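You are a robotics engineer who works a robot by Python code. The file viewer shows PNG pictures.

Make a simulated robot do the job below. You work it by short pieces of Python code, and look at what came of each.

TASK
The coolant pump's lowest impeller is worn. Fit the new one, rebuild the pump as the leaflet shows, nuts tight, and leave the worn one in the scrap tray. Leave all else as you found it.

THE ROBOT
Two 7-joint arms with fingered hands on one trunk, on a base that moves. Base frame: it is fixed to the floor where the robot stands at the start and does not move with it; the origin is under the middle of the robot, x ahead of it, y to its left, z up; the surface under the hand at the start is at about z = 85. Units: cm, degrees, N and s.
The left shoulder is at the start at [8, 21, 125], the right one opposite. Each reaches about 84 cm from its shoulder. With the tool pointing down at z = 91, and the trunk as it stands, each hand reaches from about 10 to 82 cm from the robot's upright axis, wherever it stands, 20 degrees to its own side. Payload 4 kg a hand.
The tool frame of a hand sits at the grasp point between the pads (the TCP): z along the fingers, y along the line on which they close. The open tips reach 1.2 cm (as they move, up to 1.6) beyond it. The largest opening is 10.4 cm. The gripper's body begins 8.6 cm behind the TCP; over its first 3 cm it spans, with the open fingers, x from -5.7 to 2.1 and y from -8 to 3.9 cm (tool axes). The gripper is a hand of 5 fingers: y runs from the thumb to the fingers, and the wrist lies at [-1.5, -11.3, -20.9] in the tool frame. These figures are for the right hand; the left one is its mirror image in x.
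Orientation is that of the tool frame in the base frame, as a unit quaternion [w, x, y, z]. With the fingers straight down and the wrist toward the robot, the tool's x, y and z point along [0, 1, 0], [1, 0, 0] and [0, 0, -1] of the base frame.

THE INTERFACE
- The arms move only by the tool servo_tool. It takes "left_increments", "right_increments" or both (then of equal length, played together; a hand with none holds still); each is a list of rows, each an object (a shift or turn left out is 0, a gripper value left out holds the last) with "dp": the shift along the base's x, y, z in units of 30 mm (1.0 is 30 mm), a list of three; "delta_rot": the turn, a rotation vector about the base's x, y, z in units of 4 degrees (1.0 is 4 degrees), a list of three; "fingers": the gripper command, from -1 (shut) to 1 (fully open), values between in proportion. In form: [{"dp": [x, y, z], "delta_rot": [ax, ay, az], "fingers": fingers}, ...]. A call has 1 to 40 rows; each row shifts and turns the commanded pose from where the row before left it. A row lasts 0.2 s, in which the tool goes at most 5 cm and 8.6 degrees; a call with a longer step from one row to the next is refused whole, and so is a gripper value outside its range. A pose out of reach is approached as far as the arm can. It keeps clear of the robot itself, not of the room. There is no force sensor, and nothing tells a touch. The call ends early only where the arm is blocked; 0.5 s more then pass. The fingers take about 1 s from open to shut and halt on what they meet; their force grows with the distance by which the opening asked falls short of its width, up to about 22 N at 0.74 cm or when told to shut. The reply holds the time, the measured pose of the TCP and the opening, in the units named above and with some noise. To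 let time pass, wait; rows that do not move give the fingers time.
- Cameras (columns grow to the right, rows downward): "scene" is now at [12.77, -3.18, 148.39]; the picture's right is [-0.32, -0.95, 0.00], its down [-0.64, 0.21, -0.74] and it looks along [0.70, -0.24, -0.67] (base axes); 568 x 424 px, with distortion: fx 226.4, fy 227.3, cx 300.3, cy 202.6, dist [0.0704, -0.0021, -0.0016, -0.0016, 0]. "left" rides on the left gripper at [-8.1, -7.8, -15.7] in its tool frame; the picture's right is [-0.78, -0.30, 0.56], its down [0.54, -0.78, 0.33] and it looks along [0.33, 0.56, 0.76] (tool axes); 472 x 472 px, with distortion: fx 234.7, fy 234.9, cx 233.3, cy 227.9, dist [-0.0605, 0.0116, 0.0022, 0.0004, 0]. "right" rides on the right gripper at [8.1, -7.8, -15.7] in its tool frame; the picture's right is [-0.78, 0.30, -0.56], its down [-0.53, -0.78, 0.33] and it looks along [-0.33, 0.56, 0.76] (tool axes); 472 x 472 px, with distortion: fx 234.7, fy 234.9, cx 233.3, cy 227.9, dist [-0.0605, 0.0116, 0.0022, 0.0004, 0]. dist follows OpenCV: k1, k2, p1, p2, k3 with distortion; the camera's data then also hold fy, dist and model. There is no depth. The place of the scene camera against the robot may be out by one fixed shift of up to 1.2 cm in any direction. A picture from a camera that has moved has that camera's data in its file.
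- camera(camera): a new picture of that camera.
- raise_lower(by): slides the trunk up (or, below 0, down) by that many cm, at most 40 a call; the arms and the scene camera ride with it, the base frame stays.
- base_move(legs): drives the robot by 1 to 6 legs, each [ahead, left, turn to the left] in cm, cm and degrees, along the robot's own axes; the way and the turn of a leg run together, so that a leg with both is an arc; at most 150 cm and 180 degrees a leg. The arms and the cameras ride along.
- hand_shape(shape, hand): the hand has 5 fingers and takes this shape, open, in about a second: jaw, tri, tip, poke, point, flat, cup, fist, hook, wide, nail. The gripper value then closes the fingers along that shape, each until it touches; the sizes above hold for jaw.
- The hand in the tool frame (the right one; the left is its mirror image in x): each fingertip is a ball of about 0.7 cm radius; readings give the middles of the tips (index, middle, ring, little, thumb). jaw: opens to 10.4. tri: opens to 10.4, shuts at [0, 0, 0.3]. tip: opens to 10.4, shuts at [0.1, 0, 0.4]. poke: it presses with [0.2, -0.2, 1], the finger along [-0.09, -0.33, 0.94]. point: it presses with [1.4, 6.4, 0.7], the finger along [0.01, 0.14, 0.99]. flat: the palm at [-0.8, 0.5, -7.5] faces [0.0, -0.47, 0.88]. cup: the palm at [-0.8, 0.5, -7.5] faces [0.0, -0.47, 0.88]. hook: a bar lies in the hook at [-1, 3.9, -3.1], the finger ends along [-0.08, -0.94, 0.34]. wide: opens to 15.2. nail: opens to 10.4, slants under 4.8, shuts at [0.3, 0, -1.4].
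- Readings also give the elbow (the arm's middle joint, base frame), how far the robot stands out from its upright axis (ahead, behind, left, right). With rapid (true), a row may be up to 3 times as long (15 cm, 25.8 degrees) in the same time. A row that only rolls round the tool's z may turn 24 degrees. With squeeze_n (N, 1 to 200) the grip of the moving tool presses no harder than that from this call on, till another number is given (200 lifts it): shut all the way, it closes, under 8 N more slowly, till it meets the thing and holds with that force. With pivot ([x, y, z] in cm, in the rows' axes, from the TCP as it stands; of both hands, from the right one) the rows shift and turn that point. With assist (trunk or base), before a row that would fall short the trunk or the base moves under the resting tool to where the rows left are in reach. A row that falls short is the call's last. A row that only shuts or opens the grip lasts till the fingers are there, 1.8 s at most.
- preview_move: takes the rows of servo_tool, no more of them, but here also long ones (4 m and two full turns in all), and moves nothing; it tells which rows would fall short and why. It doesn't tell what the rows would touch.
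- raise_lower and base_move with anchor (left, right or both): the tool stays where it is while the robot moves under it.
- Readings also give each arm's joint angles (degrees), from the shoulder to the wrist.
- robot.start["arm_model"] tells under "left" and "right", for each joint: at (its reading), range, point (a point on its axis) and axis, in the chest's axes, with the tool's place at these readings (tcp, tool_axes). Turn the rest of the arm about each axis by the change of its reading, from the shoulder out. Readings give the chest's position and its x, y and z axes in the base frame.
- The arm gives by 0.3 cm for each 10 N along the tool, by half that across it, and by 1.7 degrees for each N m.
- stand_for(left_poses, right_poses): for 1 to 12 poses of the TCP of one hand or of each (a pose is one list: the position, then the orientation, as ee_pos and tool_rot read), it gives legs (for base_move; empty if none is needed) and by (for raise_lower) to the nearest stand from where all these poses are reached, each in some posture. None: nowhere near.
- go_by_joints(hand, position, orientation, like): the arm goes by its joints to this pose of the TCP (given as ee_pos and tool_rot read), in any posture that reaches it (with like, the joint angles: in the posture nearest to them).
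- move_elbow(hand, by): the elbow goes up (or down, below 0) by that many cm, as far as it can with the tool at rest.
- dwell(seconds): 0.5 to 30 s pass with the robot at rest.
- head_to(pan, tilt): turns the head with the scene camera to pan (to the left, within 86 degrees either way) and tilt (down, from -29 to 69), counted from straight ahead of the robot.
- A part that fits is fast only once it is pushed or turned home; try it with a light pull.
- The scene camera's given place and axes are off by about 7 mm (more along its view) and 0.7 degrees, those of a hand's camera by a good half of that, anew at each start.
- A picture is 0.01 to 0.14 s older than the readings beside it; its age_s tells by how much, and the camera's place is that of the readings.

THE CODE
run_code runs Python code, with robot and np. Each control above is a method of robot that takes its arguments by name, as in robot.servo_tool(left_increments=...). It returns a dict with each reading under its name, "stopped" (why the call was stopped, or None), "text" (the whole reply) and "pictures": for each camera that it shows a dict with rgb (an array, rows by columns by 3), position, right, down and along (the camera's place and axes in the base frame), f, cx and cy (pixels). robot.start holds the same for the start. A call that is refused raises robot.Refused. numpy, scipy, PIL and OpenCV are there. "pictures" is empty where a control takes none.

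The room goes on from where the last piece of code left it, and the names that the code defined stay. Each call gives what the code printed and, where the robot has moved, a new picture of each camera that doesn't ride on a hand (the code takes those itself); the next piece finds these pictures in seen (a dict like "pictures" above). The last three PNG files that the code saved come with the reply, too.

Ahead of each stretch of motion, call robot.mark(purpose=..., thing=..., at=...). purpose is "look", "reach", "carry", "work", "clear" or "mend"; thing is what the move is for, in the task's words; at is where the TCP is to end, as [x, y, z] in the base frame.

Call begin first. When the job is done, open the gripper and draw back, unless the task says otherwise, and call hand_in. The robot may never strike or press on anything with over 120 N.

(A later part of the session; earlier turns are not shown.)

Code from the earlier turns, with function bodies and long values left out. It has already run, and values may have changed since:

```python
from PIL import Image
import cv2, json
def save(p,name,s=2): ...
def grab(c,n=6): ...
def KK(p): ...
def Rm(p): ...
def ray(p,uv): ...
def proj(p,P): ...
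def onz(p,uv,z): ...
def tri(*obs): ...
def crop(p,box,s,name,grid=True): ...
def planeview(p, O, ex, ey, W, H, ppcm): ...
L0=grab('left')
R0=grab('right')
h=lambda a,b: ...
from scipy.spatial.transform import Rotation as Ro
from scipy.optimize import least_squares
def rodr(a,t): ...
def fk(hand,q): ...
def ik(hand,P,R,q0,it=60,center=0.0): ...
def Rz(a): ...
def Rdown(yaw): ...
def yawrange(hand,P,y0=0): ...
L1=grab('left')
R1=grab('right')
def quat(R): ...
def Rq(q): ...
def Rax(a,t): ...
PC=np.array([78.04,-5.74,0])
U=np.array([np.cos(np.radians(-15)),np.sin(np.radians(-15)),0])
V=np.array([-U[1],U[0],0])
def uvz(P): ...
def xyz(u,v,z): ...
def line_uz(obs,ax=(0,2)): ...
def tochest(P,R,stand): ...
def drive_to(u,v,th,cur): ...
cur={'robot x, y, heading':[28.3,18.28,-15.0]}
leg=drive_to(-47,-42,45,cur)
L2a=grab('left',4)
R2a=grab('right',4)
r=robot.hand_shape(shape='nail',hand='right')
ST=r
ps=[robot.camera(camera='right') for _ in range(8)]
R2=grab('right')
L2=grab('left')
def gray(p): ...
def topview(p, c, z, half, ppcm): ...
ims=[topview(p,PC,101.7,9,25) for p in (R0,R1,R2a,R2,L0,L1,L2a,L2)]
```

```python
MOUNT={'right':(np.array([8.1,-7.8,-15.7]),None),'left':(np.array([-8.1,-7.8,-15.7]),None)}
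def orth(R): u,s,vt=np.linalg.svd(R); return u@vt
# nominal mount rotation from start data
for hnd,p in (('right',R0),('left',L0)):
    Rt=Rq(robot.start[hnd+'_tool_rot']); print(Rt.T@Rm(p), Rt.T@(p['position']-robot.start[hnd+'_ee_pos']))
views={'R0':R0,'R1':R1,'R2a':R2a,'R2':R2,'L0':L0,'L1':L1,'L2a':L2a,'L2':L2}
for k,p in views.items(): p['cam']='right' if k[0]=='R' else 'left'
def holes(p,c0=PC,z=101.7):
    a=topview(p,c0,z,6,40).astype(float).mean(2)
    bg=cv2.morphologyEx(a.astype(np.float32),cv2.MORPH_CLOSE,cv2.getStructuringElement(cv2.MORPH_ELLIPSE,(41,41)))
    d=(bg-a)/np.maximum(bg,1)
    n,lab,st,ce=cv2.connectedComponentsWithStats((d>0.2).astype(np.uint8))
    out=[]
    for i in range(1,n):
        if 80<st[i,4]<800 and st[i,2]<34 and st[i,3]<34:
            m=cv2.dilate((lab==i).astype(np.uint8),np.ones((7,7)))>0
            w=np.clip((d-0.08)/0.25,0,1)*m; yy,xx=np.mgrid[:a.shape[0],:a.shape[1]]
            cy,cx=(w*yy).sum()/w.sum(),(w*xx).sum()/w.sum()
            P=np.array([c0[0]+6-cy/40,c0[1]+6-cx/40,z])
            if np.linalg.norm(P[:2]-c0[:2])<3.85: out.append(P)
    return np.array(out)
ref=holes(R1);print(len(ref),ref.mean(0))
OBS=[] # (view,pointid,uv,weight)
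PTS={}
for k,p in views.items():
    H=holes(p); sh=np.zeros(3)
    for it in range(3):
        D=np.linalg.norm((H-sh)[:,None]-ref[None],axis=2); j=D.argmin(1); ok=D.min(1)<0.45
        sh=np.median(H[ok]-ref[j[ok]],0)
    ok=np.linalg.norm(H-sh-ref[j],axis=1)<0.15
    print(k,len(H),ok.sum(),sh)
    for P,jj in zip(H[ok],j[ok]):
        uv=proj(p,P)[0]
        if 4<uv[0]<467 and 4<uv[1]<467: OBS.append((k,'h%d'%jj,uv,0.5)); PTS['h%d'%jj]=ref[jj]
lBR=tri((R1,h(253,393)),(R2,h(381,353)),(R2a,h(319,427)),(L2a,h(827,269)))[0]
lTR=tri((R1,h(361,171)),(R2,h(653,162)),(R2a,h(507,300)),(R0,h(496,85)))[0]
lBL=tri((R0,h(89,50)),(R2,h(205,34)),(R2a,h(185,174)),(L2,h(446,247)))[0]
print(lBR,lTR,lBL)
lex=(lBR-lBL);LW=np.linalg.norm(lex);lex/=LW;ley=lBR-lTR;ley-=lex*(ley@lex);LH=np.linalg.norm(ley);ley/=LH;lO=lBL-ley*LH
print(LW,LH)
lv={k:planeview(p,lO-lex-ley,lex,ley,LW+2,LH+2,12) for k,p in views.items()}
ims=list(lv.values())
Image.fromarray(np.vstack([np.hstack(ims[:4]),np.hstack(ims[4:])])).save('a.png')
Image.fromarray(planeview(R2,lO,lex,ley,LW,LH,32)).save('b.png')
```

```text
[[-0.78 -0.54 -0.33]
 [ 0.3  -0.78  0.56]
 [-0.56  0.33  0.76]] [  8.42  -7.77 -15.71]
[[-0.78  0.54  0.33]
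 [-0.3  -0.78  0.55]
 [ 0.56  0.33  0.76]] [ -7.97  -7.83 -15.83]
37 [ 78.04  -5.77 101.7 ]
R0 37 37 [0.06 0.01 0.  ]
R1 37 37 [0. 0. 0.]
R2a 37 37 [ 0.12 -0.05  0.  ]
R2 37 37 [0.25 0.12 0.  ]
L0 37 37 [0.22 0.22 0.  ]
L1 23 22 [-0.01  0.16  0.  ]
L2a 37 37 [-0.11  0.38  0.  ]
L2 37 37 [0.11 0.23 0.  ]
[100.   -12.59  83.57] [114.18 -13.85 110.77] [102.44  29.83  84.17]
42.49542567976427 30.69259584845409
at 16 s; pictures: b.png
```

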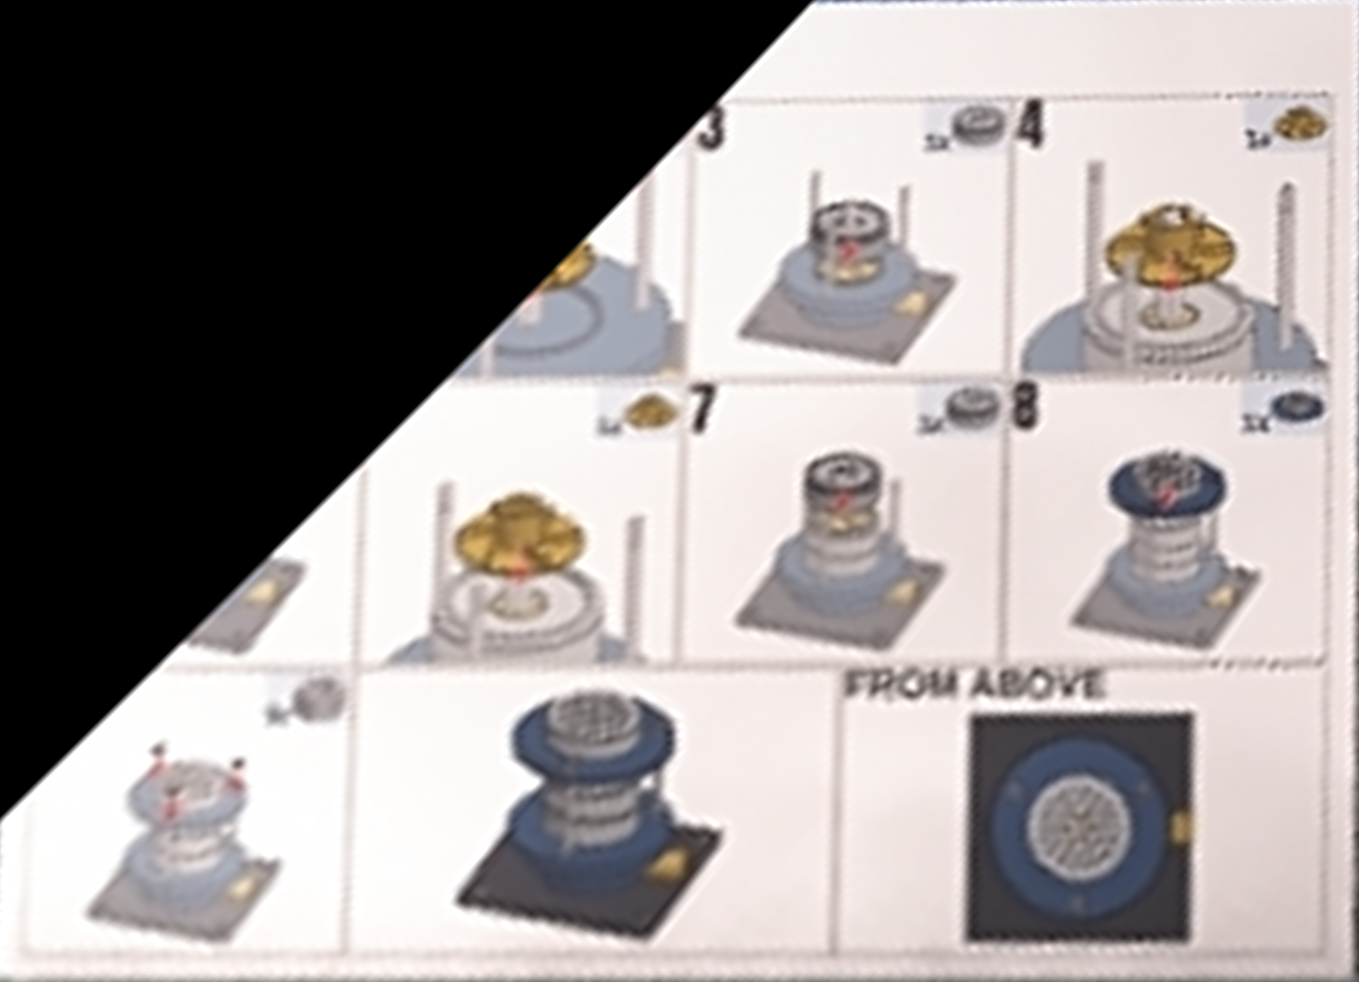

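```python
def patch(p,P,ex,ey,half,ppcm):
    return planeview(p,P-half*ex-half*ey,ex,ey,2*half,2*half,ppcm).astype(np.float32).mean(2)
def inside(p,P,ex,ey,half):
    q=proj(p,[P+a*half*ex+b*half*ey for a in(-1,1) for b in(-1,1)])
    return (q>1).all() and (q<470).all() and ((P-p['position'])@p['along'])>0
def match(pref,p,P,ex,ey,half,srch,ppcm):
    if not(inside(pref,P,ex,ey,half) and inside(p,P,ex,ey,half+0.3*srch)):return None
    t=patch(pref,P,ex,ey,half,ppcm);a=patch(p,P,ex,ey,half+srch,ppcm)
    t=cv2.GaussianBlur(t,(0,0),1.5);a=cv2.GaussianBlur(a,(0,0),1.5)
    m=cv2.matchTemplate(a,t,cv2.TM_CCOEFF_NORMED);j,i=np.unravel_index(m.argmax(),m.shape)
    if not(0<i<m.shape[1]-1 and 0<j<m.shape[0]-1):return None
    di=0.5*(m[j,i-1]-m[j,i+1])/(m[j,i-1]-2*m[j,i]+m[j,i+1]);dj=0.5*(m[j-1,i]-m[j+1,i])/(m[j-1,i]-2*m[j,i]+m[j+1,i])
    return P+((i+di)/ppcm-srch)*ex+((j+dj)/ppcm-srch)*ey,m[j,i]
cells=[(6,8.5),(16,8.5),(26.5,8.5),(36.5,8),(6,18),(16,17),(26.5,18),(36.5,18),(6,26.5),(18.5,25.5),(33.7,26)]
for n,(a,b) in enumerate(cells):
    P=lO+a*lex+b*ley;c=0
    for k,p in views.items():
        m=match(R2a,p,P,lex,ley,4,1.5,12)
        if m and m[1]>0.88: OBS.append((k,'l%d'%n,proj(p,m[0])[0],1.0));PTS['l%d'%n]=P;c+=1
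    print(n,c,end='; ')
for n,uv in enumerate([(160,390),(188,432),(212,283),(195,232)]):
    P=onz(R2a,uv,84.5)
    for k,p in views.items():
        if k[0]=='L':continue
        m=match(R2a,p,P,U,V,5,1.5,10)
        if m and m[1]>0.85: OBS.append((k,'t%d'%n,proj(p,m[0])[0],0.7));PTS['t%d'%n]=P;print(n,k,m)
CAL={'right':np.zeros(6),'left':np.zeros(6)}
def corr(p,c=None):
    if c is None:c=CAL[p['cam']]
    q=dict(p);Rr=orth(np.array([p['right'],p['down'],p['along']]).T) if 'raw' not in p else p['raw'][1]
    pos=p['position'] if 'raw' not in p else p['raw'][0]
    q['raw']=(pos,Rr)
    Rn=Rr@Ro.from_rotvec(np.radians(c[3:6])).as_matrix()
    q['position']=pos+Rr@c[:3];q['right'],q['down'],q['along']=Rn.T
    return q
def BA(extra=None):
    ids=[i for i in PTS if sum(o[1]==i for o in OBS)>=2];ix={i:n for n,i in enumerate(ids)}
    byv={k:[o for o in OBS if o[0]==k and o[1] in ix] for k in views}
    def res(x,det=False):
        X=x[12:].reshape(-1,3);out=[];d={}
        for k,os in byv.items():
            if not os:continue
            q=corr(views[k],x[:6] if views[k]['cam']=='right' else x[6:12])
            e=proj(q,X[[ix[o[1]] for o in os]])-np.array([o[2] for o in os]);d[k]=e
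            out.append((e*np.array([o[3] for o in os])[:,None]).ravel()/0.3)
        out.append(x[:12]/np.tile([.3,.3,.3,.35,.35,.35],2))
        if extra:out.append(extra(x))
        return d if det else np.concatenate(out)
    s=least_squares(res,np.r_[CAL['right'],CAL['left'],np.array([PTS[i] for i in ids]).ravel()],loss='soft_l1')
    CAL['right']=s.x[:6];CAL['left']=s.x[6:12]
    for i in ids:PTS[i]=s.x[12:].reshape(-1,3)[ix[i]]
    C=np.linalg.inv(s.jac.T@s.jac)
    print(CAL,'sd',np.sqrt(np.diag(C))[:12])
    for k,e in res(s.x,True).items():print(k,len(e),e.mean(0),e.std(0))
BA()
print(np.mean([PTS[i] for i in PTS if i[0]=='h'],0),[PTS[i] for i in PTS if i[0]=='t'])
```

```text
0 3; 1 4; 2 6; 3 5; 4 5; 5 5; 6 7; 7 7; 8 5; 9 7; 10 7; 0 R2a (array([ 76.9 , -48.16,  84.5 ]), np.float32(0.99996024))
2 R0 (array([101.52, -36.53,  84.5 ]), np.float32(0.9238245))
2 R1 (array([101.89, -36.62,  84.5 ]), np.float32(0.9412137))
2 R2a (array([101.82, -36.89,  84.5 ]), np.float32(0.99970376))
3 R0 (array([105.69, -21.84,  84.5 ]), np.float32(0.9940334))
3 R1 (array([106.1 , -21.86,  84.5 ]), np.float32(0.99418664))
3 R2a (array([105.95, -22.13,  84.5 ]), np.float32(0.99985456))
{'right': array([-0.26, -0.06, -0.25,  0.11,  0.24,  0.01]), 'left': array([-0.04,  0.03,  0.04,  0.26,  0.26, -0.08])} sd [0.14 0.09 0.19 0.04 0.04 0.05 0.14 0.1  0.19 0.05 0.04 0.05]
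R0 44 [0.4  0.07] [0.08 0.07]
R1 44 [0.22 0.3 ] [0.13 0.2 ]
R2a 50 [-0.29 -0.43] [0.12 0.16]
R2 43 [-0.13  0.02] [0.11 0.07]
L0 47 [-0.07  0.51] [0.09 0.24]
L1 29 [-0.44  0.26] [0.19 0.15]
L2a 47 [ 0.4  -0.37] [0.15 0.15]
L2 41 [-0.   -0.14] [0.13 0.15]
[ 78.01  -5.63 101.96] [array([ 76.9 , -48.16,  84.5 ]), array([102.19, -36.72,  84.2 ]), array([106.41, -21.82,  84.19])]
at 16 s; pictures: none, as the robot has not moved
```

```python
def grabc(c,n=5):
    p=grab(c,n);p['cam']=c
    return corr(p) if c!='scene' else p
cR1,cR2a,cR2=corr(R1),corr(R2a),corr(R2)
ring,e=tri((cR1,(250.8,270.5)),(cR2a,(215.5,367.8)),(cR2,h(540.5,763)));print(ring,e)
jaw,e=tri((cR2a,(258.7,352.3)),(cR2,h(633,717)));print(jaw,e,onz(cR2,h(633,717),ring[2]),onz(cR2a,(258.7,352.3),ring[2]))
# ---- motion helpers
from scipy.spatial.transform import Slerp
def pose(hand,r=None):
    r=r or ST; return np.array(r[hand+'_ee_pos'],float),Rq(r[hand+'_tool_rot'])
CMD={hn:pose(hn) for hn in('left','right')}
def fcmd(op): return float(np.clip(op/10.4*2-1,-1,1))
def rows_for(P0,R0_,wps,vmax=4.0,wmax=8.0):
    rows=[]
    for w in wps:
        P,R=np.array(w[0],float),w[1]; f=w[2] if len(w)>2 else None; v=w[3] if len(w)>3 else vmax
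        rv=Ro.from_matrix(R@R0_.T).as_rotvec(degrees=True)
        roll=np.linalg.norm(rv)>1e-6 and abs(rv@R0_[:,2])/np.linalg.norm(rv)>0.9999 and np.linalg.norm(P-P0)<1e-6
        n=int(max(1,np.ceil(np.linalg.norm(P-P0)/v-1e-9),np.ceil(np.linalg.norm(rv)/(20 if roll else wmax)-1e-9)))
        for i in range(n):
            row={'dp':[float(a) for a in (P-P0)/n/3],'delta_rot':[float(a) for a in rv/n/4]}
            if f is not None: row['fingers']=float(f)
            rows.append(row)
        P0,R0_=P,R
    return rows,P0,R0_
def yawof(R): return np.degrees(np.arctan2(R[1,1],R[0,1]))
def show(hand,r=None):
    r=r or ST;P,R=pose(hand,r);Pc,Rc=CMD[hand]
    print(hand,'t',r['time_s'],'P',P,'err',P-Pc,'yaw %.1f'%yawof(R),'rerr',Ro.from_matrix(R@Rc.T).as_rotvec(degrees=True),'open',r[hand+'_opening'],'q',r[hand+'_joint angles'],'STOP' if r['stopped'] else '',r['stopped'] or '')
def go(hand,wps,vmax=4.0,wmax=8.0,preview=False,quiet=False,**kw):
    global ST
    rows,P,R=rows_for(*CMD[hand],wps,vmax,wmax)
    if preview:
        print(len(rows),robot.preview_move(**{hand+'_increments':rows[:40]})['text']);return
    for i in range(0,len(rows),40):
        ST=robot.servo_tool(**{hand+'_increments':rows[i:i+40]},**kw)
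        if ST['stopped']:break
    CMD[hand]=(P,R)
    if not quiet or ST['stopped']:show(hand)
    if ST['stopped']: CMD[hand]=pose(hand)
    return ST
hd=jaw-ring;hd[2]=0;Ls=np.linalg.norm(hd);hd/=Ls;yaw_s=np.degrees(np.arctan2(-hd[1],-hd[0]))-90;print(Ls,yaw_s)
Pg=ring+hd*8;Pg[2]=93
go('right',[(Pg,Rdown(yaw_s),fcmd(3.0))],preview=True)
```

```text
[ 89.69 -53.93  85.13] [array([0.6, 0.4]), array([ 0.4, -0.5]), array([-0.9, -0.6])]
[102.06 -60.44  85.55] [array([ 0. , -0.2]), array([0. , 0.2])] [102.46 -60.8   85.13] [102.27 -60.73  85.13]
13.985950688594285 62.23507356287658
9 every row is in reach
right fingertips at the last pose, as now bent (base frame): [[99.2, -52.5, 92.8], [97.1, -58.4, 97.7], [98.3, -59.5, 98.5], [99.3, -60.0, 99.2], [93.7, -63.0, 92.8]]
at 19 s; pictures: scene
```

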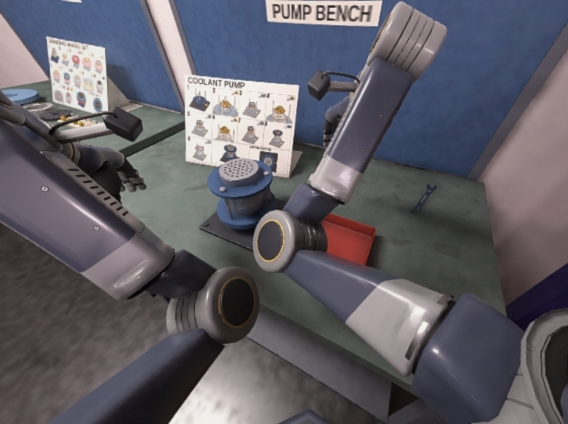

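```python
robot.mark(purpose="reach",thing="spanner",at=[float(Pg[0]),float(Pg[1]),85.0])
go('right',[(Pg,Rdown(yaw_s),fcmd(3.0))])
print(ST['right_fingertips'])
R3=grabc('right');save(R3,'a.png');crop(R3,(130,200,330,380),6,'b.png')
```

```text
right t 21.0 P [ 96.55 -57.56  92.81] err [-0.22  0.1  -0.19] yaw 62.3 rerr [0.03 0.11 0.11] open 3.02 q [37.9, 88.9, 76.2, 25.8, -39.7, -97.5, -91.6]  
[[0.24, 2.26, -1.48], [-0.86, -0.4, -4.75], [-2.5, -0.7, -5.51], [-3.72, -0.82, -6.05], [0.2, -2.27, -1.5]]
at 21 s; pictures: scene, a.png, b.png
```

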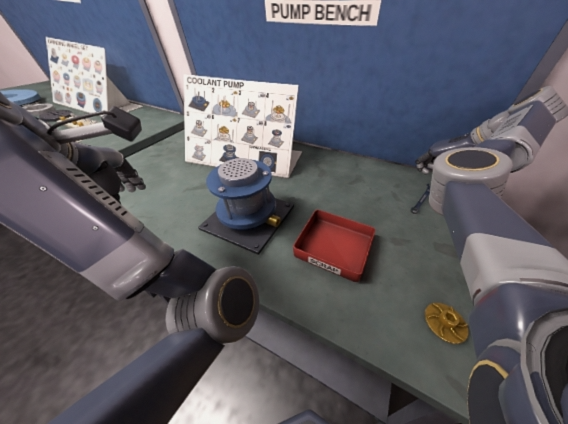

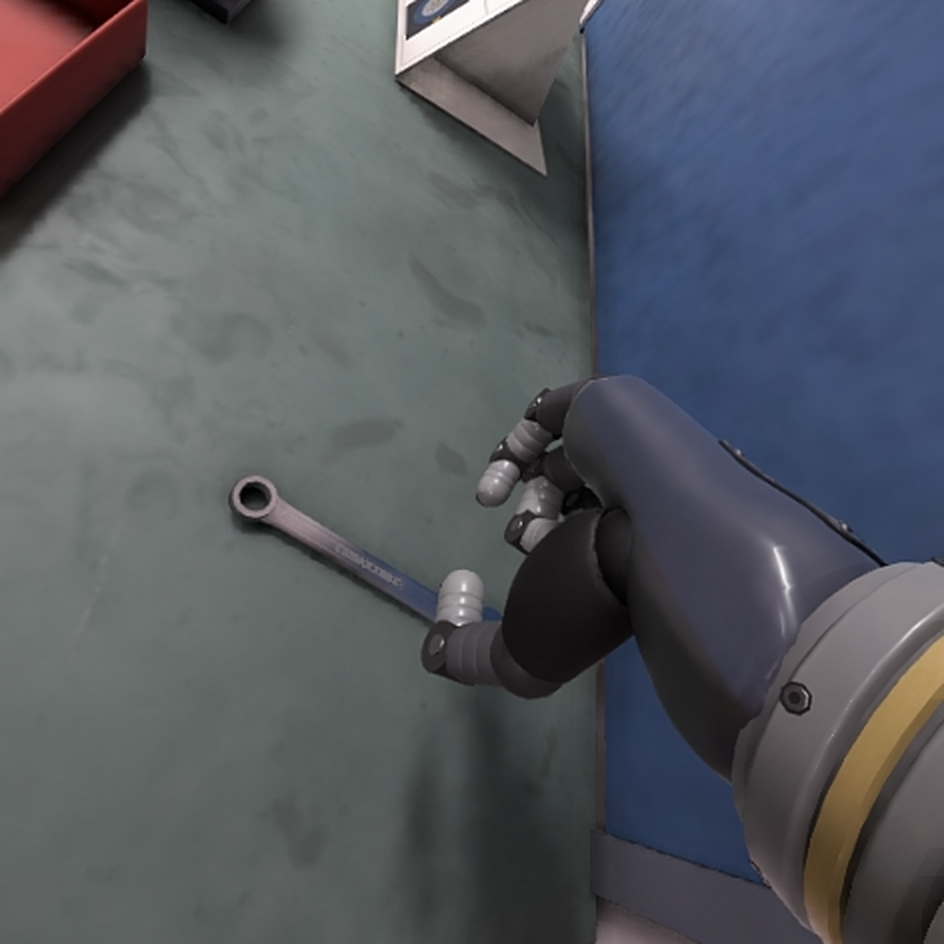

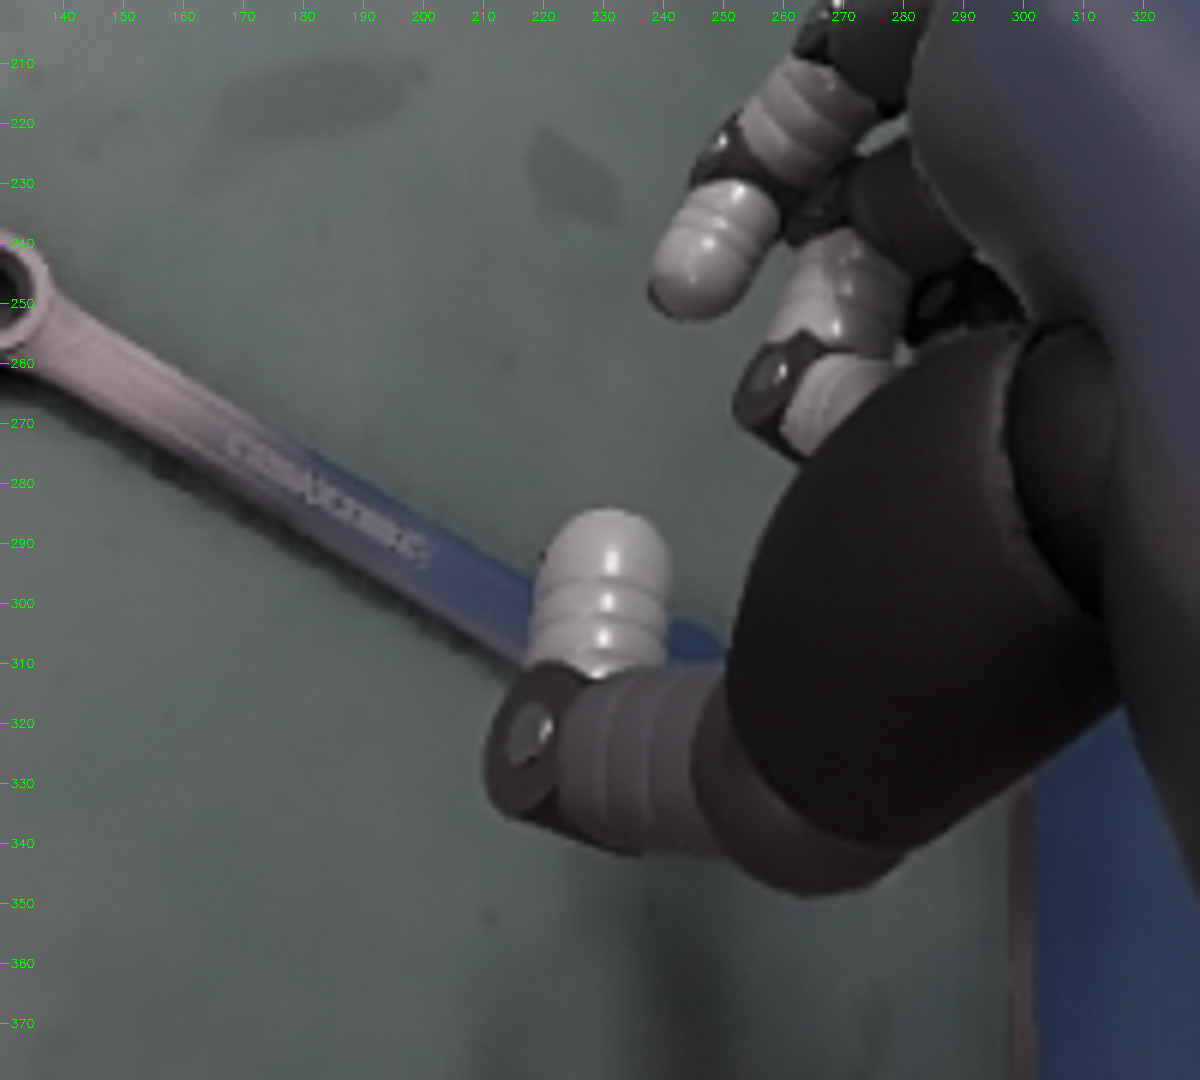

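```python
PAIRS={'right':[],'left':[]}
def logpair(hand,p,P,R):
    pos,Rc=p['raw'] if 'raw' in p else (p['position'],Rm(p))
    PAIRS[hand].append((R.T@(pos-P),R.T@Rc))
logpair('right',R0,*pose('right',robot.start));logpair('left',L0,*pose('left',robot.start))
logpair('right',R1,np.array([73.18,-20.42,127.21]),Rq([0.0,0.793,0.61,-0.001]));logpair('left',L1,np.array([81.47,19.5,125.84]),Rq([0.0,0.794,0.608,-0.001]))
logpair('right',R2a,np.array([80.21,-29.05,127.38]),Rq([0.001,0.503,0.864,-0.001]));logpair('left',L2a,np.array([58.29,5.27,125.82]),Rq([0.001,0.503,0.864,-0.001]))
logpair('right',R2,np.array([80.36,-29.2,107.38]),Rq([-0.001,0.504,0.864,-0.001]));logpair('left',L2,np.array([58.42,5.11,105.9]),Rq([0,0.503,0.864,-0.001]))
logpair('right',R3,*pose('right'))
for hn in PAIRS:
    Rmean=orth(np.mean([b for a,b in PAIRS[hn]],0))
    for a,b in PAIRS[hn]:print(hn,a,Ro.from_matrix(b@Rmean.T).as_rotvec(degrees=True))
    MOUNT[hn]=(MOUNT[hn][0],Rmean);print(np.round(Rmean,4).tolist())
def toolpose(p):
    pos,Rc=p['raw'];t,Rr=MOUNT[p['cam']];R=Rc@Rr.T;return pos-R@t,R
P,R=toolpose(R3);print(P,[proj(R3,P+R@np.array(t))[0] for t in (ST['right_fingertips'][0],ST['right_fingertips'][4])])
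views['R3']=R3
for n,uv in enumerate([(182,217),(222,147),(225,229),(118,165),(228,95)]):
    P=onz(R3,uv,84.3)
    for k,p in views.items():
        if k[0]=='L':continue
        p=corr(p);m=match(R3,p,P,U,V,4.5,1.5,10)
        if m and m[1]>0.85: OBS.append((k,'s%d'%n,proj(p,m[0])[0],0.7));PTS['s%d'%n]=P;print(n,k,m)
crop(R3,(105,228,150,270),20,'a.png');crop(R2,(255,345,330,395),14,'b.png')
```

```text
right [  8.42  -7.77 -15.71] [-0.01 -0.07 -0.01]
right [  8.29  -7.87 -15.82] [0.06 0.1  0.09]
right [  8.07  -7.61 -15.59] [0.16 0.05 0.06]
right [  8.16  -7.77 -15.65] [-0.05 -0.14 -0.17]
right [  8.03  -7.79 -15.56] [-0.16  0.06  0.03]
[[-0.7766, -0.5349, -0.3329], [0.2963, -0.7764, 0.5562], [-0.556, 0.3333, 0.7614]]
left [ -7.97  -7.83 -15.83] [ 0.05 -0.08  0.07]
left [ -8.09  -7.88 -15.66] [ 0.03  0.03 -0.08]
left [ -8.    -7.77 -15.62] [0.   0.02 0.02]
left [ -8.02  -8.06 -15.71] [-0.08  0.03 -0.01]
[[-0.7753, 0.5352, 0.3354], [-0.2963, -0.7772, 0.5551], [0.5577, 0.331, 0.7611]]
[ 96.62 -57.54  92.68] [array([249.83, 242.85]), array([234.29, 294.36])]
0 R3 (array([ 95.82, -49.33,  84.3 ]), np.float32(0.99884665))
1 R0 (array([102.47, -36.54,  84.3 ]), np.float32(0.89990956))
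1 R1 (array([102.61, -36.69,  84.3 ]), np.float32(0.90671897))
1 R2a (array([102.34, -36.77,  84.3 ]), np.float32(0.86747855))
1 R3 (array([102.7 , -36.44,  84.3 ]), np.float32(0.999907))
2 R3 (array([101.8 , -50.16,  84.3 ]), np.float32(0.9978839))
3 R3 (array([ 88.33, -44.15,  84.3 ]), np.float32(0.99973834))
4 R0 (array([105.1 , -23.66,  84.3 ]), np.float32(0.9467624))
4 R1 (array([105.29, -23.79,  84.3 ]), np.float32(0.951497))
4 R2a (array([105.01, -23.9 ,  84.3 ]), np.float32(0.95507026))
4 R3 (array([105.25, -23.57,  84.3 ]), np.float32(0.9999113))
at 21 s; pictures: a.png, b.png
```

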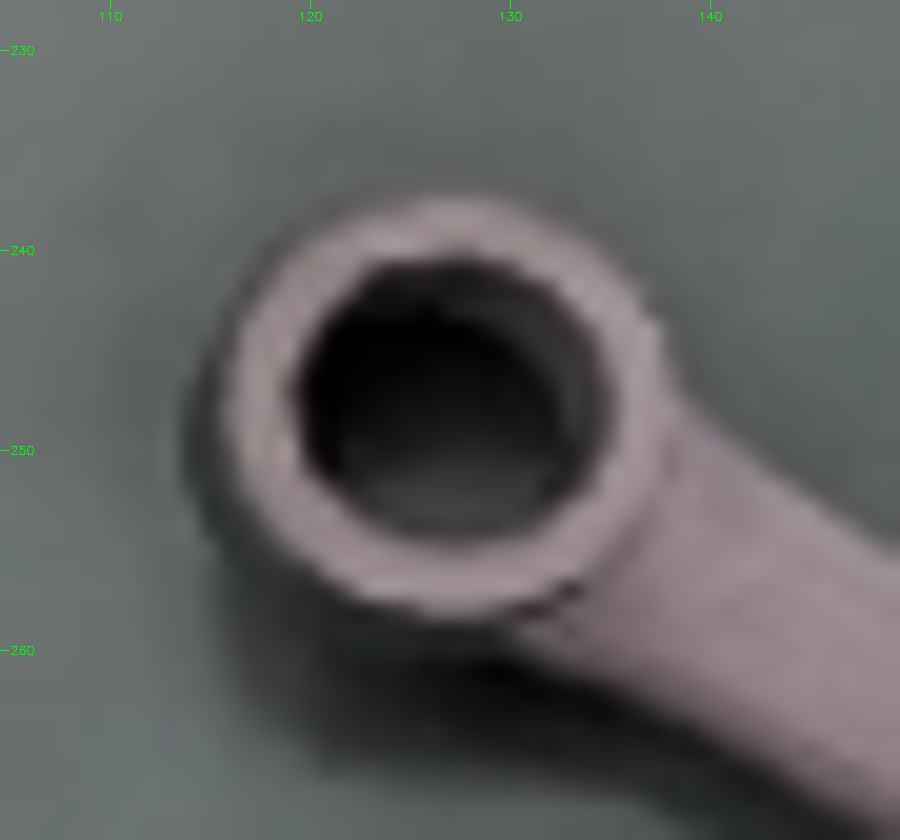

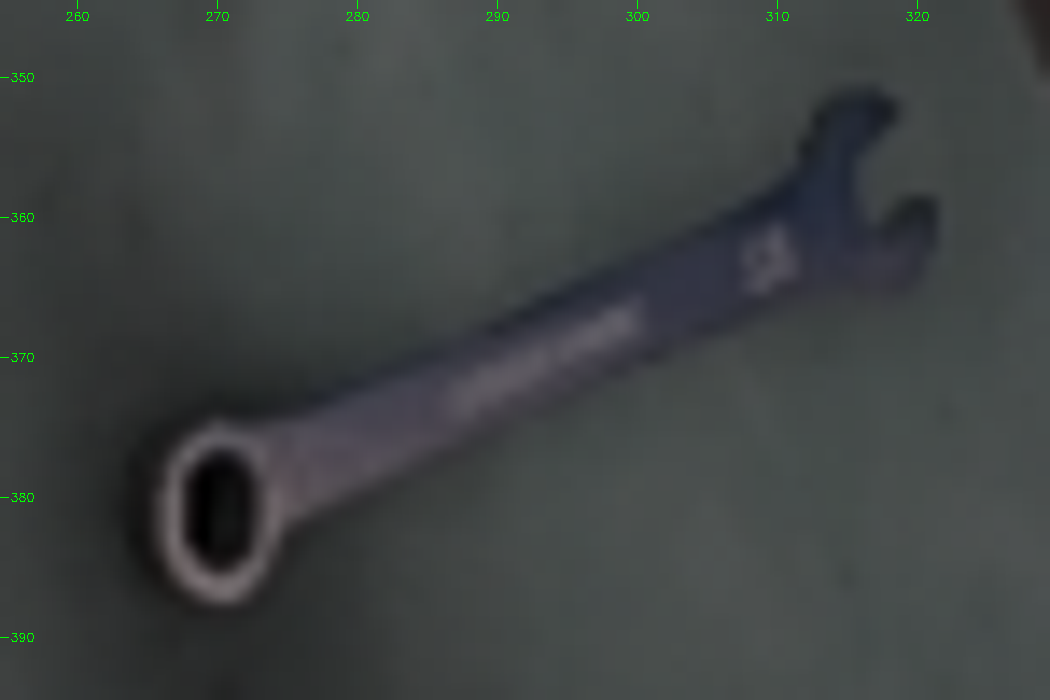

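```python
for k,uv in (('R1',(250.8,270.5)),('R2a',(215.6,367.8)),('R2',(270.2,381.1)),('R3',(127.0,247.7))): OBS.append((k,'ring',np.array(uv),1.0))
PTS['ring']=ring
TIPS=[('R3',np.array([0.24,2.26,-1.48]),np.array([246.3,244.0])),('R3',np.array([0.2,-2.27,-1.5]),np.array([230.2,295.0]))]
from scipy.sparse import lil_matrix
def BA(sig=0.07):
    ids=[i for i in PTS if sum(o[1]==i for o in OBS)>=2];ix={i:n for n,i in enumerate(ids)}
    vk=list(views);nv=len(vk)
    byv={k:[o for o in OBS if o[0]==k and o[1] in ix] for k in vk}
    def res(x,det=False):
        dv=x[12:12+3*nv].reshape(-1,3);X=x[12+3*nv:].reshape(-1,3);out=[];d={}
        for n,k in enumerate(vk):
            os=byv[k];c=x[:6] if views[k]['cam']=='right' else x[6:12]
            q=corr(views[k],c)
            for kk,t,uv in TIPS:
                if kk==k:
                    P,R=toolpose(q);e=proj(q,P+R@t)[0]-uv;out.append(e/0.7)
                    if det:print('tip',e)
            if not os:continue
            e=proj(q,X[[ix[o[1]] for o in os]]+dv[n])-np.array([o[2] for o in os]);d[k]=(e,dv[n])
            out.append((e*np.array([o[3] for o in os])[:,None]).ravel()/0.3)
        out.append(x[:12]/np.tile([.3,.3,.3,.35,.35,.35],2));out.append(dv.ravel()/sig)
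        return d if det else np.concatenate(out)
    s=least_squares(res,np.r_[CAL['right'],CAL['left'],np.zeros(3*nv),np.array([PTS[i] for i in ids]).ravel()],loss='soft_l1',f_scale=2,max_nfev=15)
    CAL['right']=s.x[:6];CAL['left']=s.x[6:12]
    for i in ids:PTS[i]=s.x[12+3*nv:].reshape(-1,3)[ix[i]]
    C=np.linalg.inv(s.jac.T@s.jac)
    print(CAL,'sd',np.sqrt(np.diag(C))[:12])
    for k,(e,dv) in res(s.x,True).items():print(k,len(e),e.mean(0),e.std(0),dv)
BA()
print(np.mean([PTS[i] for i in PTS if i[0]=='h'],0),[(i,PTS[i]) for i in PTS if i[0] in 'tsr'])
R3=corr(R3)
def gridtop(p,c,z,half,ppcm,step=1):
    a=topview(p,c,z,half,ppcm).copy()
    for x in np.arange(np.ceil(c[0]-half),c[0]+half,step):
        yy=int(round((c[0]+half-x)*ppcm));cv2.line(a,(0,yy),(10,yy),(0,255,0),1);cv2.putText(a,'%g'%x,(12,yy+4),0,0.4,(0,255,0),1)
    for y in np.arange(np.ceil(c[1]-half),c[1]+half,step):
        xx=int(round((c[1]+half-y)*ppcm));cv2.line(a,(xx,0),(xx,10),(0,255,0),1);cv2.putText(a,'%g'%y,(xx-12,22),0,0.4,(0,255,0),1)
    return a
Image.fromarray(gridtop(R3,[96,-57],84.8,9,55)).save('a.png')
```

```text
{'right': array([-0.02, -0.13, -0.37,  0.19,  0.35, -0.06]), 'left': array([-0.  , -0.01, -0.23,  0.45,  0.18, -0.3 ])} sd [0.05 0.06 0.14 0.09 0.1  0.11 0.14 0.09 0.12 0.12 0.1  0.11]
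tip [ 0.09 -0.06]
tip [0.25 0.18]
R0 46 [0.02 0.02] [0.07 0.08] [-0.04  0.09 -0.07]
R1 47 [ 0.01 -0.02] [0.12 0.11] [-0.    0.01  0.08]
R2a 53 [-0.01  0.02] [0.11 0.12] [ 0.09 -0.06 -0.03]
R2 44 [-0.01 -0.02] [0.1  0.09] [ 0.03 -0.02  0.01]
L0 47 [0.   0.03] [0.07 0.08] [ 0.04 -0.04  0.04]
L1 29 [-0.02 -0.01] [0.04 0.1 ] [-0.07 -0.1  -0.02]
L2a 47 [0.03 0.01] [0.07 0.08] [ 0.02  0.11 -0.02]
L2 41 [-0.   -0.01] [0.08 0.07] [-0.09  0.03 -0.01]
R3 3 [-0.11 -0.01] [0.16 0.02] [ 0.02 -0.02  0.02]
[ 78.07  -5.81 102.34] [('t0', array([ 76.9 , -48.16,  84.5 ])), ('t2', array([102.08, -36.74,  84.94])), ('t3', array([106.24, -21.94,  84.93])), ('s0', array([ 95.81, -49.35,  84.3 ])), ('s1', array([102.53, -36.74,  84.92])), ('s2', array([101.81, -50.17,  84.3 ])), ('s3', array([ 88.33, -44.15,  84.3 ])), ('s4', array([105.14, -23.9 ,  84.85])), ('ring', array([ 89.75, -53.89,  85.77]))]
at 21 s; pictures: a.png
```

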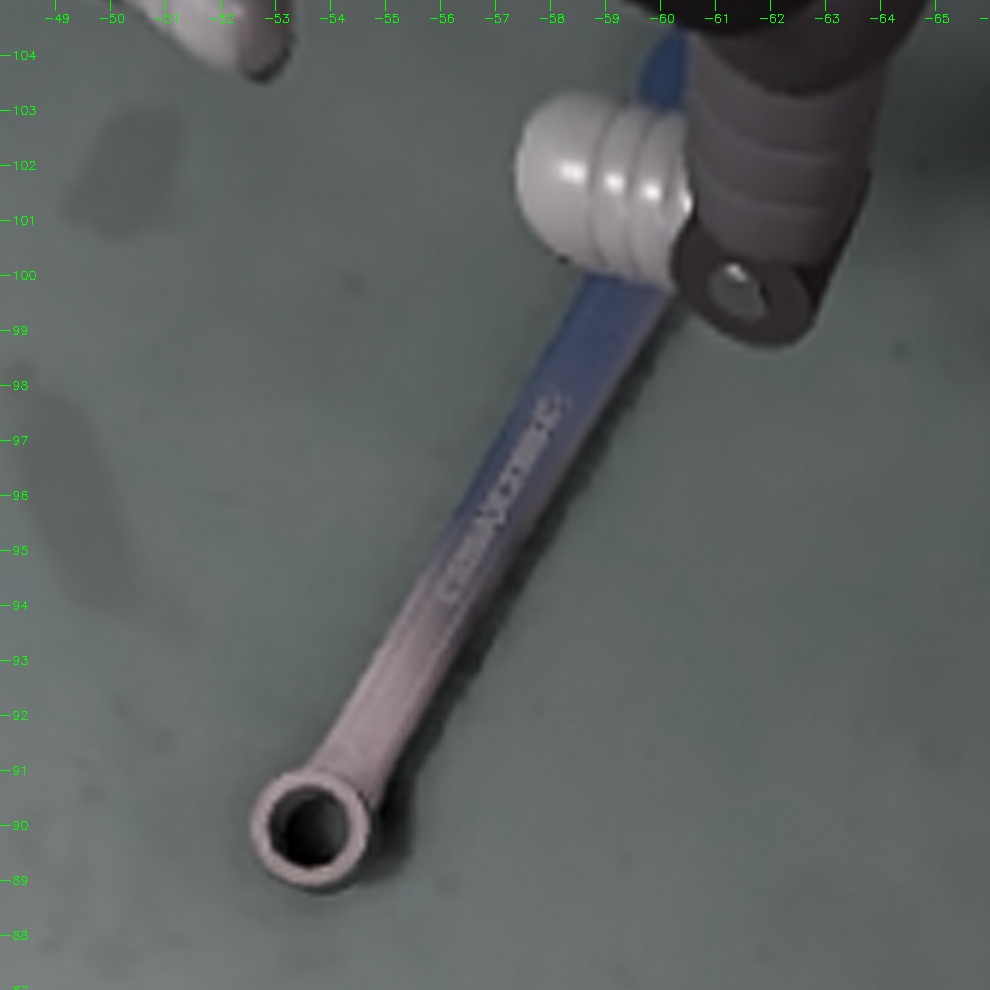

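```python
ring=PTS['ring'].copy();SP0=ring.copy()
a=np.radians(-28.6);hd=np.array([np.cos(a),np.sin(a),0]);hn_=np.array([-hd[1],hd[0],0])
im=planeview(R3,np.array([ring[0],ring[1],85.55])-2*hd+2*hn_,hd,-hn_,16,4,60).copy()
cv2.line(im,(0,120),(960,120),(0,255,0),1)
Image.fromarray(im).save('a.png')
yaw_s=90-28.6
Pg=ring+hd*8.0;Pg[2]=84.7
Pg=Pg-Rdown(yaw_s)@np.array([0.25,0,0])
Pn,Rn=toolpose(R3);bias=Pn-CMD['right'][0];print('bias',bias)
CMD['right']=(Pn,CMD['right'][1])
go('right',[(Pg+[0,0,2],Rdown(yaw_s),fcmd(2.3),3),(Pg,Rdown(yaw_s),None,1)])
print(ST['right_fingertips'])
R4=grabc('right');print(toolpose(R4)[0]);logpair('right',R4,*pose('right'));crop(R4,(130,200,330,380),6,'b.png')
```

```text
bias [-0.15  0.12 -0.32]
right t 22.5 P [ 96.95 -58.05  84.88] err [-0.04 -0.21  0.18] yaw 61.9 rerr [ 0.11 -0.03  0.47] open 2.38 q [40.6, 81.5, 76.0, 21.0, -36.8, -89.4, -94.4]  
[[0.2, 1.88, -1.45], [-0.86, -0.4, -4.75], [-2.5, -0.7, -5.51], [-3.62, -0.86, -6.19], [0.23, -2.01, -1.52]]
[ 96.99 -57.99  84.83]
at 22 s; pictures: scene, a.png, b.png
```

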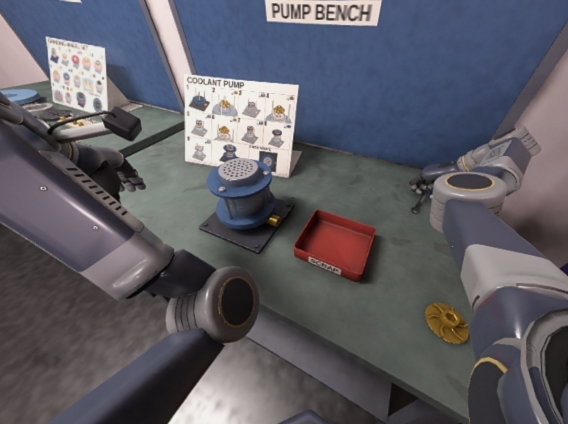

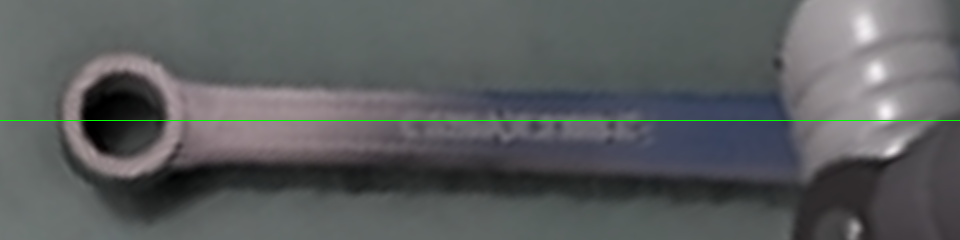

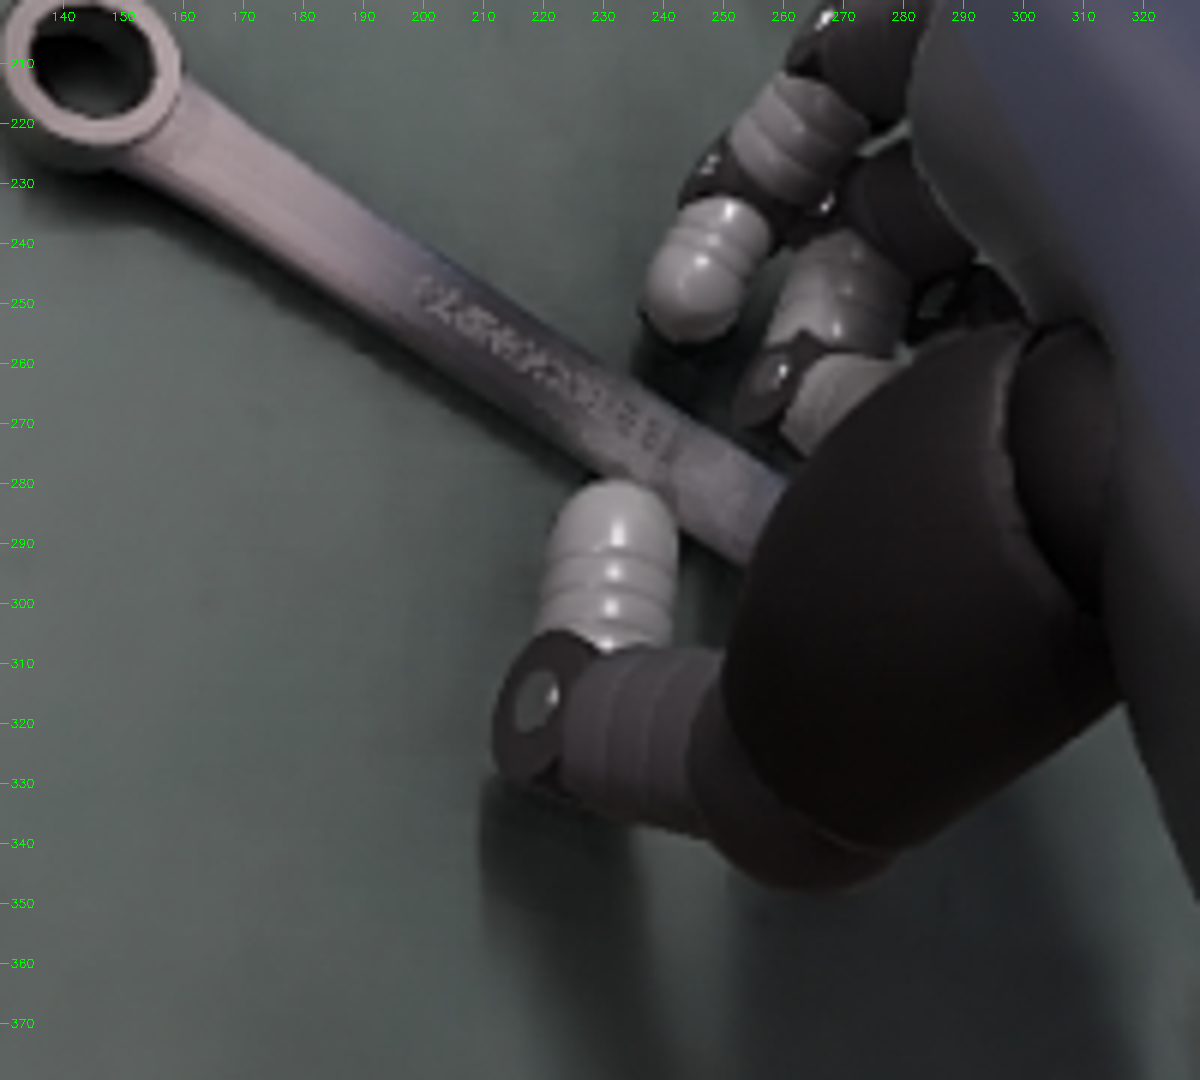

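```python
def toolcam(p):
    # camera description expressed in tool frame
    P,R=toolpose(p);q=dict(p);q['position']=R.T@(p['position']-P)
    for k in('right','down','along'):q[k]=R.T@p[k]
    return q
def toolview(p,z,x0=11,x1=-4,yh=3,ppcm=70):
    q=toolcam(p);a=planeview(q,[x0,yh,z],[-1,0,0],[0,-1,0],x0-x1,2*yh,ppcm).copy()
    for x in range(int(x1),int(x0)+1):
        cv2.line(a,(int((x0-x)*ppcm),0),(int((x0-x)*ppcm),12),(0,255,0),1);cv2.putText(a,str(x),(int((x0-x)*ppcm)+2,24),0,0.45,(0,255,0),1)
    a[int(yh*ppcm),::4]=(0,255,0)
    return a
P,R=toolpose(R4)
print(onz(R4,(145,209),85.77),tri((R3,(127,247.7)),(R4,(145,209.3))))
Image.fromarray(toolview(R4,P[2]-85.55)).save('a.png')
```

```text
[ 89.77 -53.81  85.77] (array([ 89.68, -54.03,  86.18]), [array([-0.2, -0.1]), array([0.2, 0.1])])
at 22 s; pictures: a.png
```

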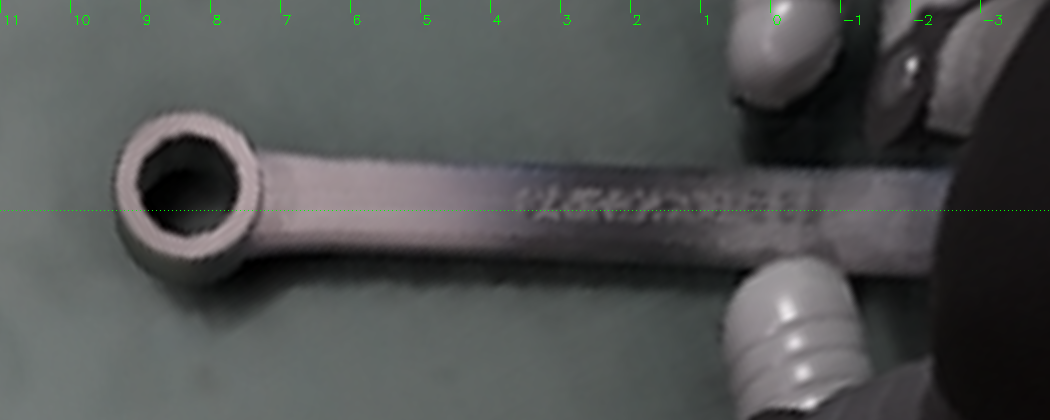

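```python
CMD['right']=(P,CMD['right'][1])
Pg2=P.copy();Pg2[2]=83.95
go('right',[(Pg2,Rdown(yaw_s-1),None,0.45)])
print(ST['right_fingertips'])
R5=grabc('right',3);print(toolpose(R5)[0]);crop(R5,(130,180,330,360),6,'b.png')
```

```text
right t 23.3 P [ 97.07 -58.11  84.2 ] err [ 0.08 -0.12  0.25] yaw 60.5 rerr [0.14 0.08 0.05] open 2.41 q [40.7, 80.8, 76.1, 20.8, -36.6, -88.2, -93.7]  
[[0.31, 1.78, -1.42], [-0.86, -0.4, -4.75], [-2.5, -0.7, -5.51], [-3.62, -0.86, -6.19], [0.23, -2.01, -1.52]]
[ 97.04 -57.98  84.27]
at 23 s; pictures: scene, b.png
```

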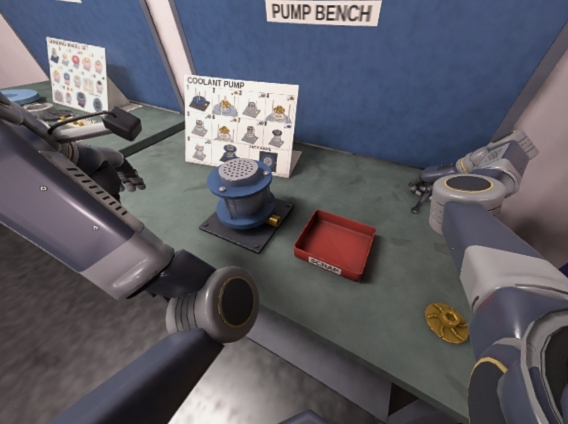

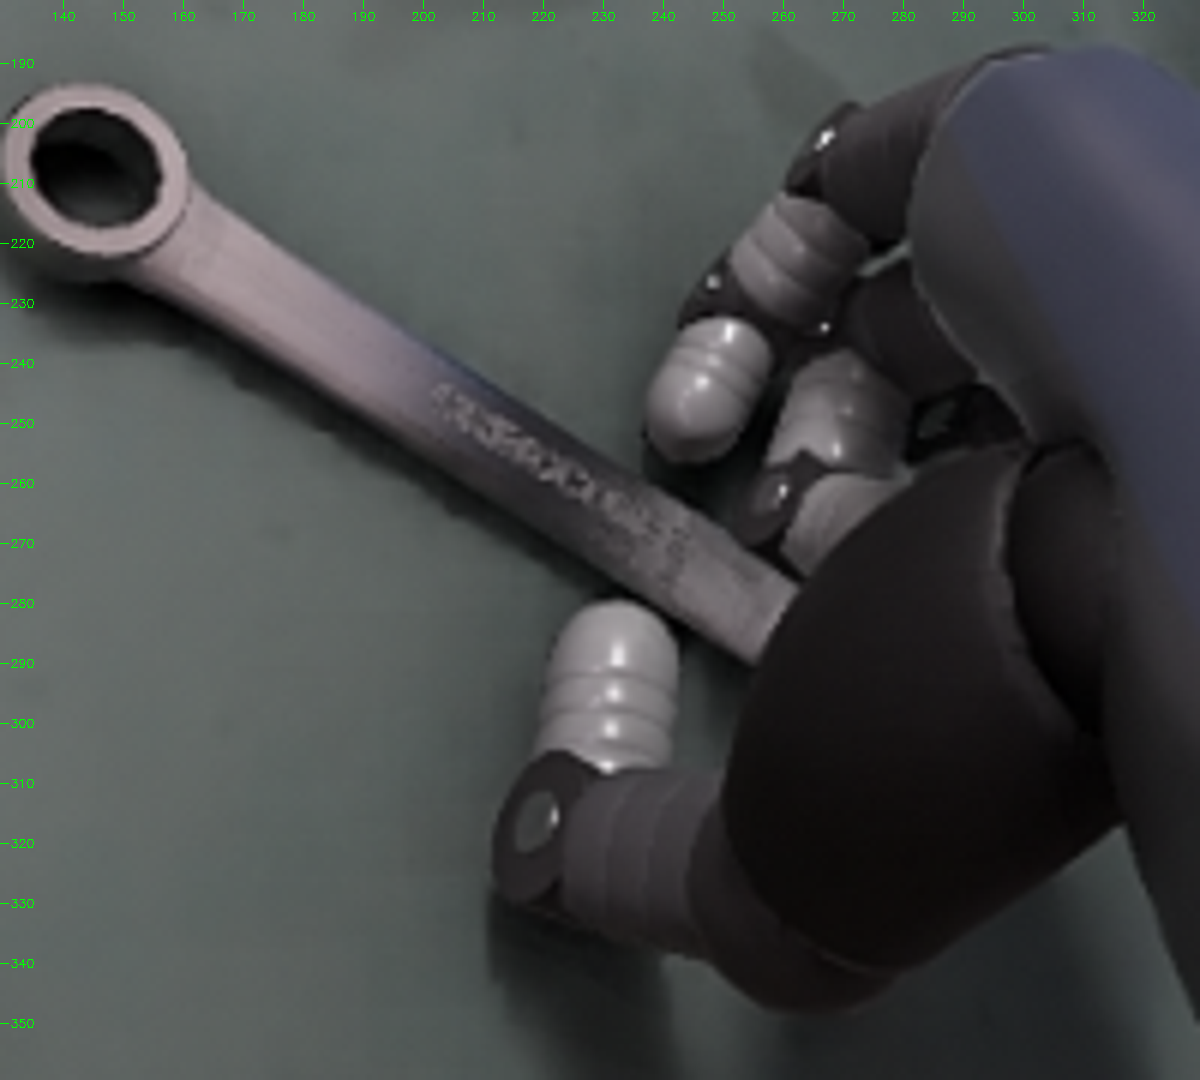

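```python
def grip(hand,f,n=None,rows=1):
    global ST
    kw={} if n is None else {'squeeze_n':n}
    ST=robot.servo_tool(**{hand+'_increments':[{'fingers':float(f)}]*rows},**kw);show(hand);print(ST[hand+'_fingertips'][0],ST[hand+'_fingertips'][4])
grip('right',-1,5)
R6=grabc('right',3);crop(R6,(120,170,300,340),5,'a.png')
robot.mark(purpose="carry",thing="spanner",at=[92,-52,100])
Pc,Rc=CMD['right']
go('right',[(Pc+[0,0,2.4],Rc,None,0.8)])
R7=grabc('right',3);crop(R7,(120,170,300,340),5,'b.png');print(toolpose(R7)[0],ST['right_fingertips'])
```

```text
right t 24.0 P [ 96.95 -57.96  84.35] err [-0.04  0.03  0.4 ] yaw 60.5 rerr [0.36 0.02 0.05] open 1.46 q [40.5, 80.8, 76.1, 21.1, -36.4, -88.3, -93.7]  
[0.31, 1.32, -1.43] [0.1, -1.37, -1.4]
right t 25.8 P [ 97.   -57.79  86.4 ] err [0.01 0.2  0.05] yaw 60.5 rerr [0.14 0.08 0.05] open 0.82 q [38.8, 83.5, 78.8, 24.1, -40.0, -91.0, -93.5]  
[ 96.85 -57.76  86.55] [[0.36, 0.96, -1.37], [-0.9, -0.33, -5.69], [-2.56, -0.56, -6.44], [-3.72, -0.59, -6.84], [0.36, -1.31, -1.54]]
at 26 s; pictures: scene, a.png, b.png
```

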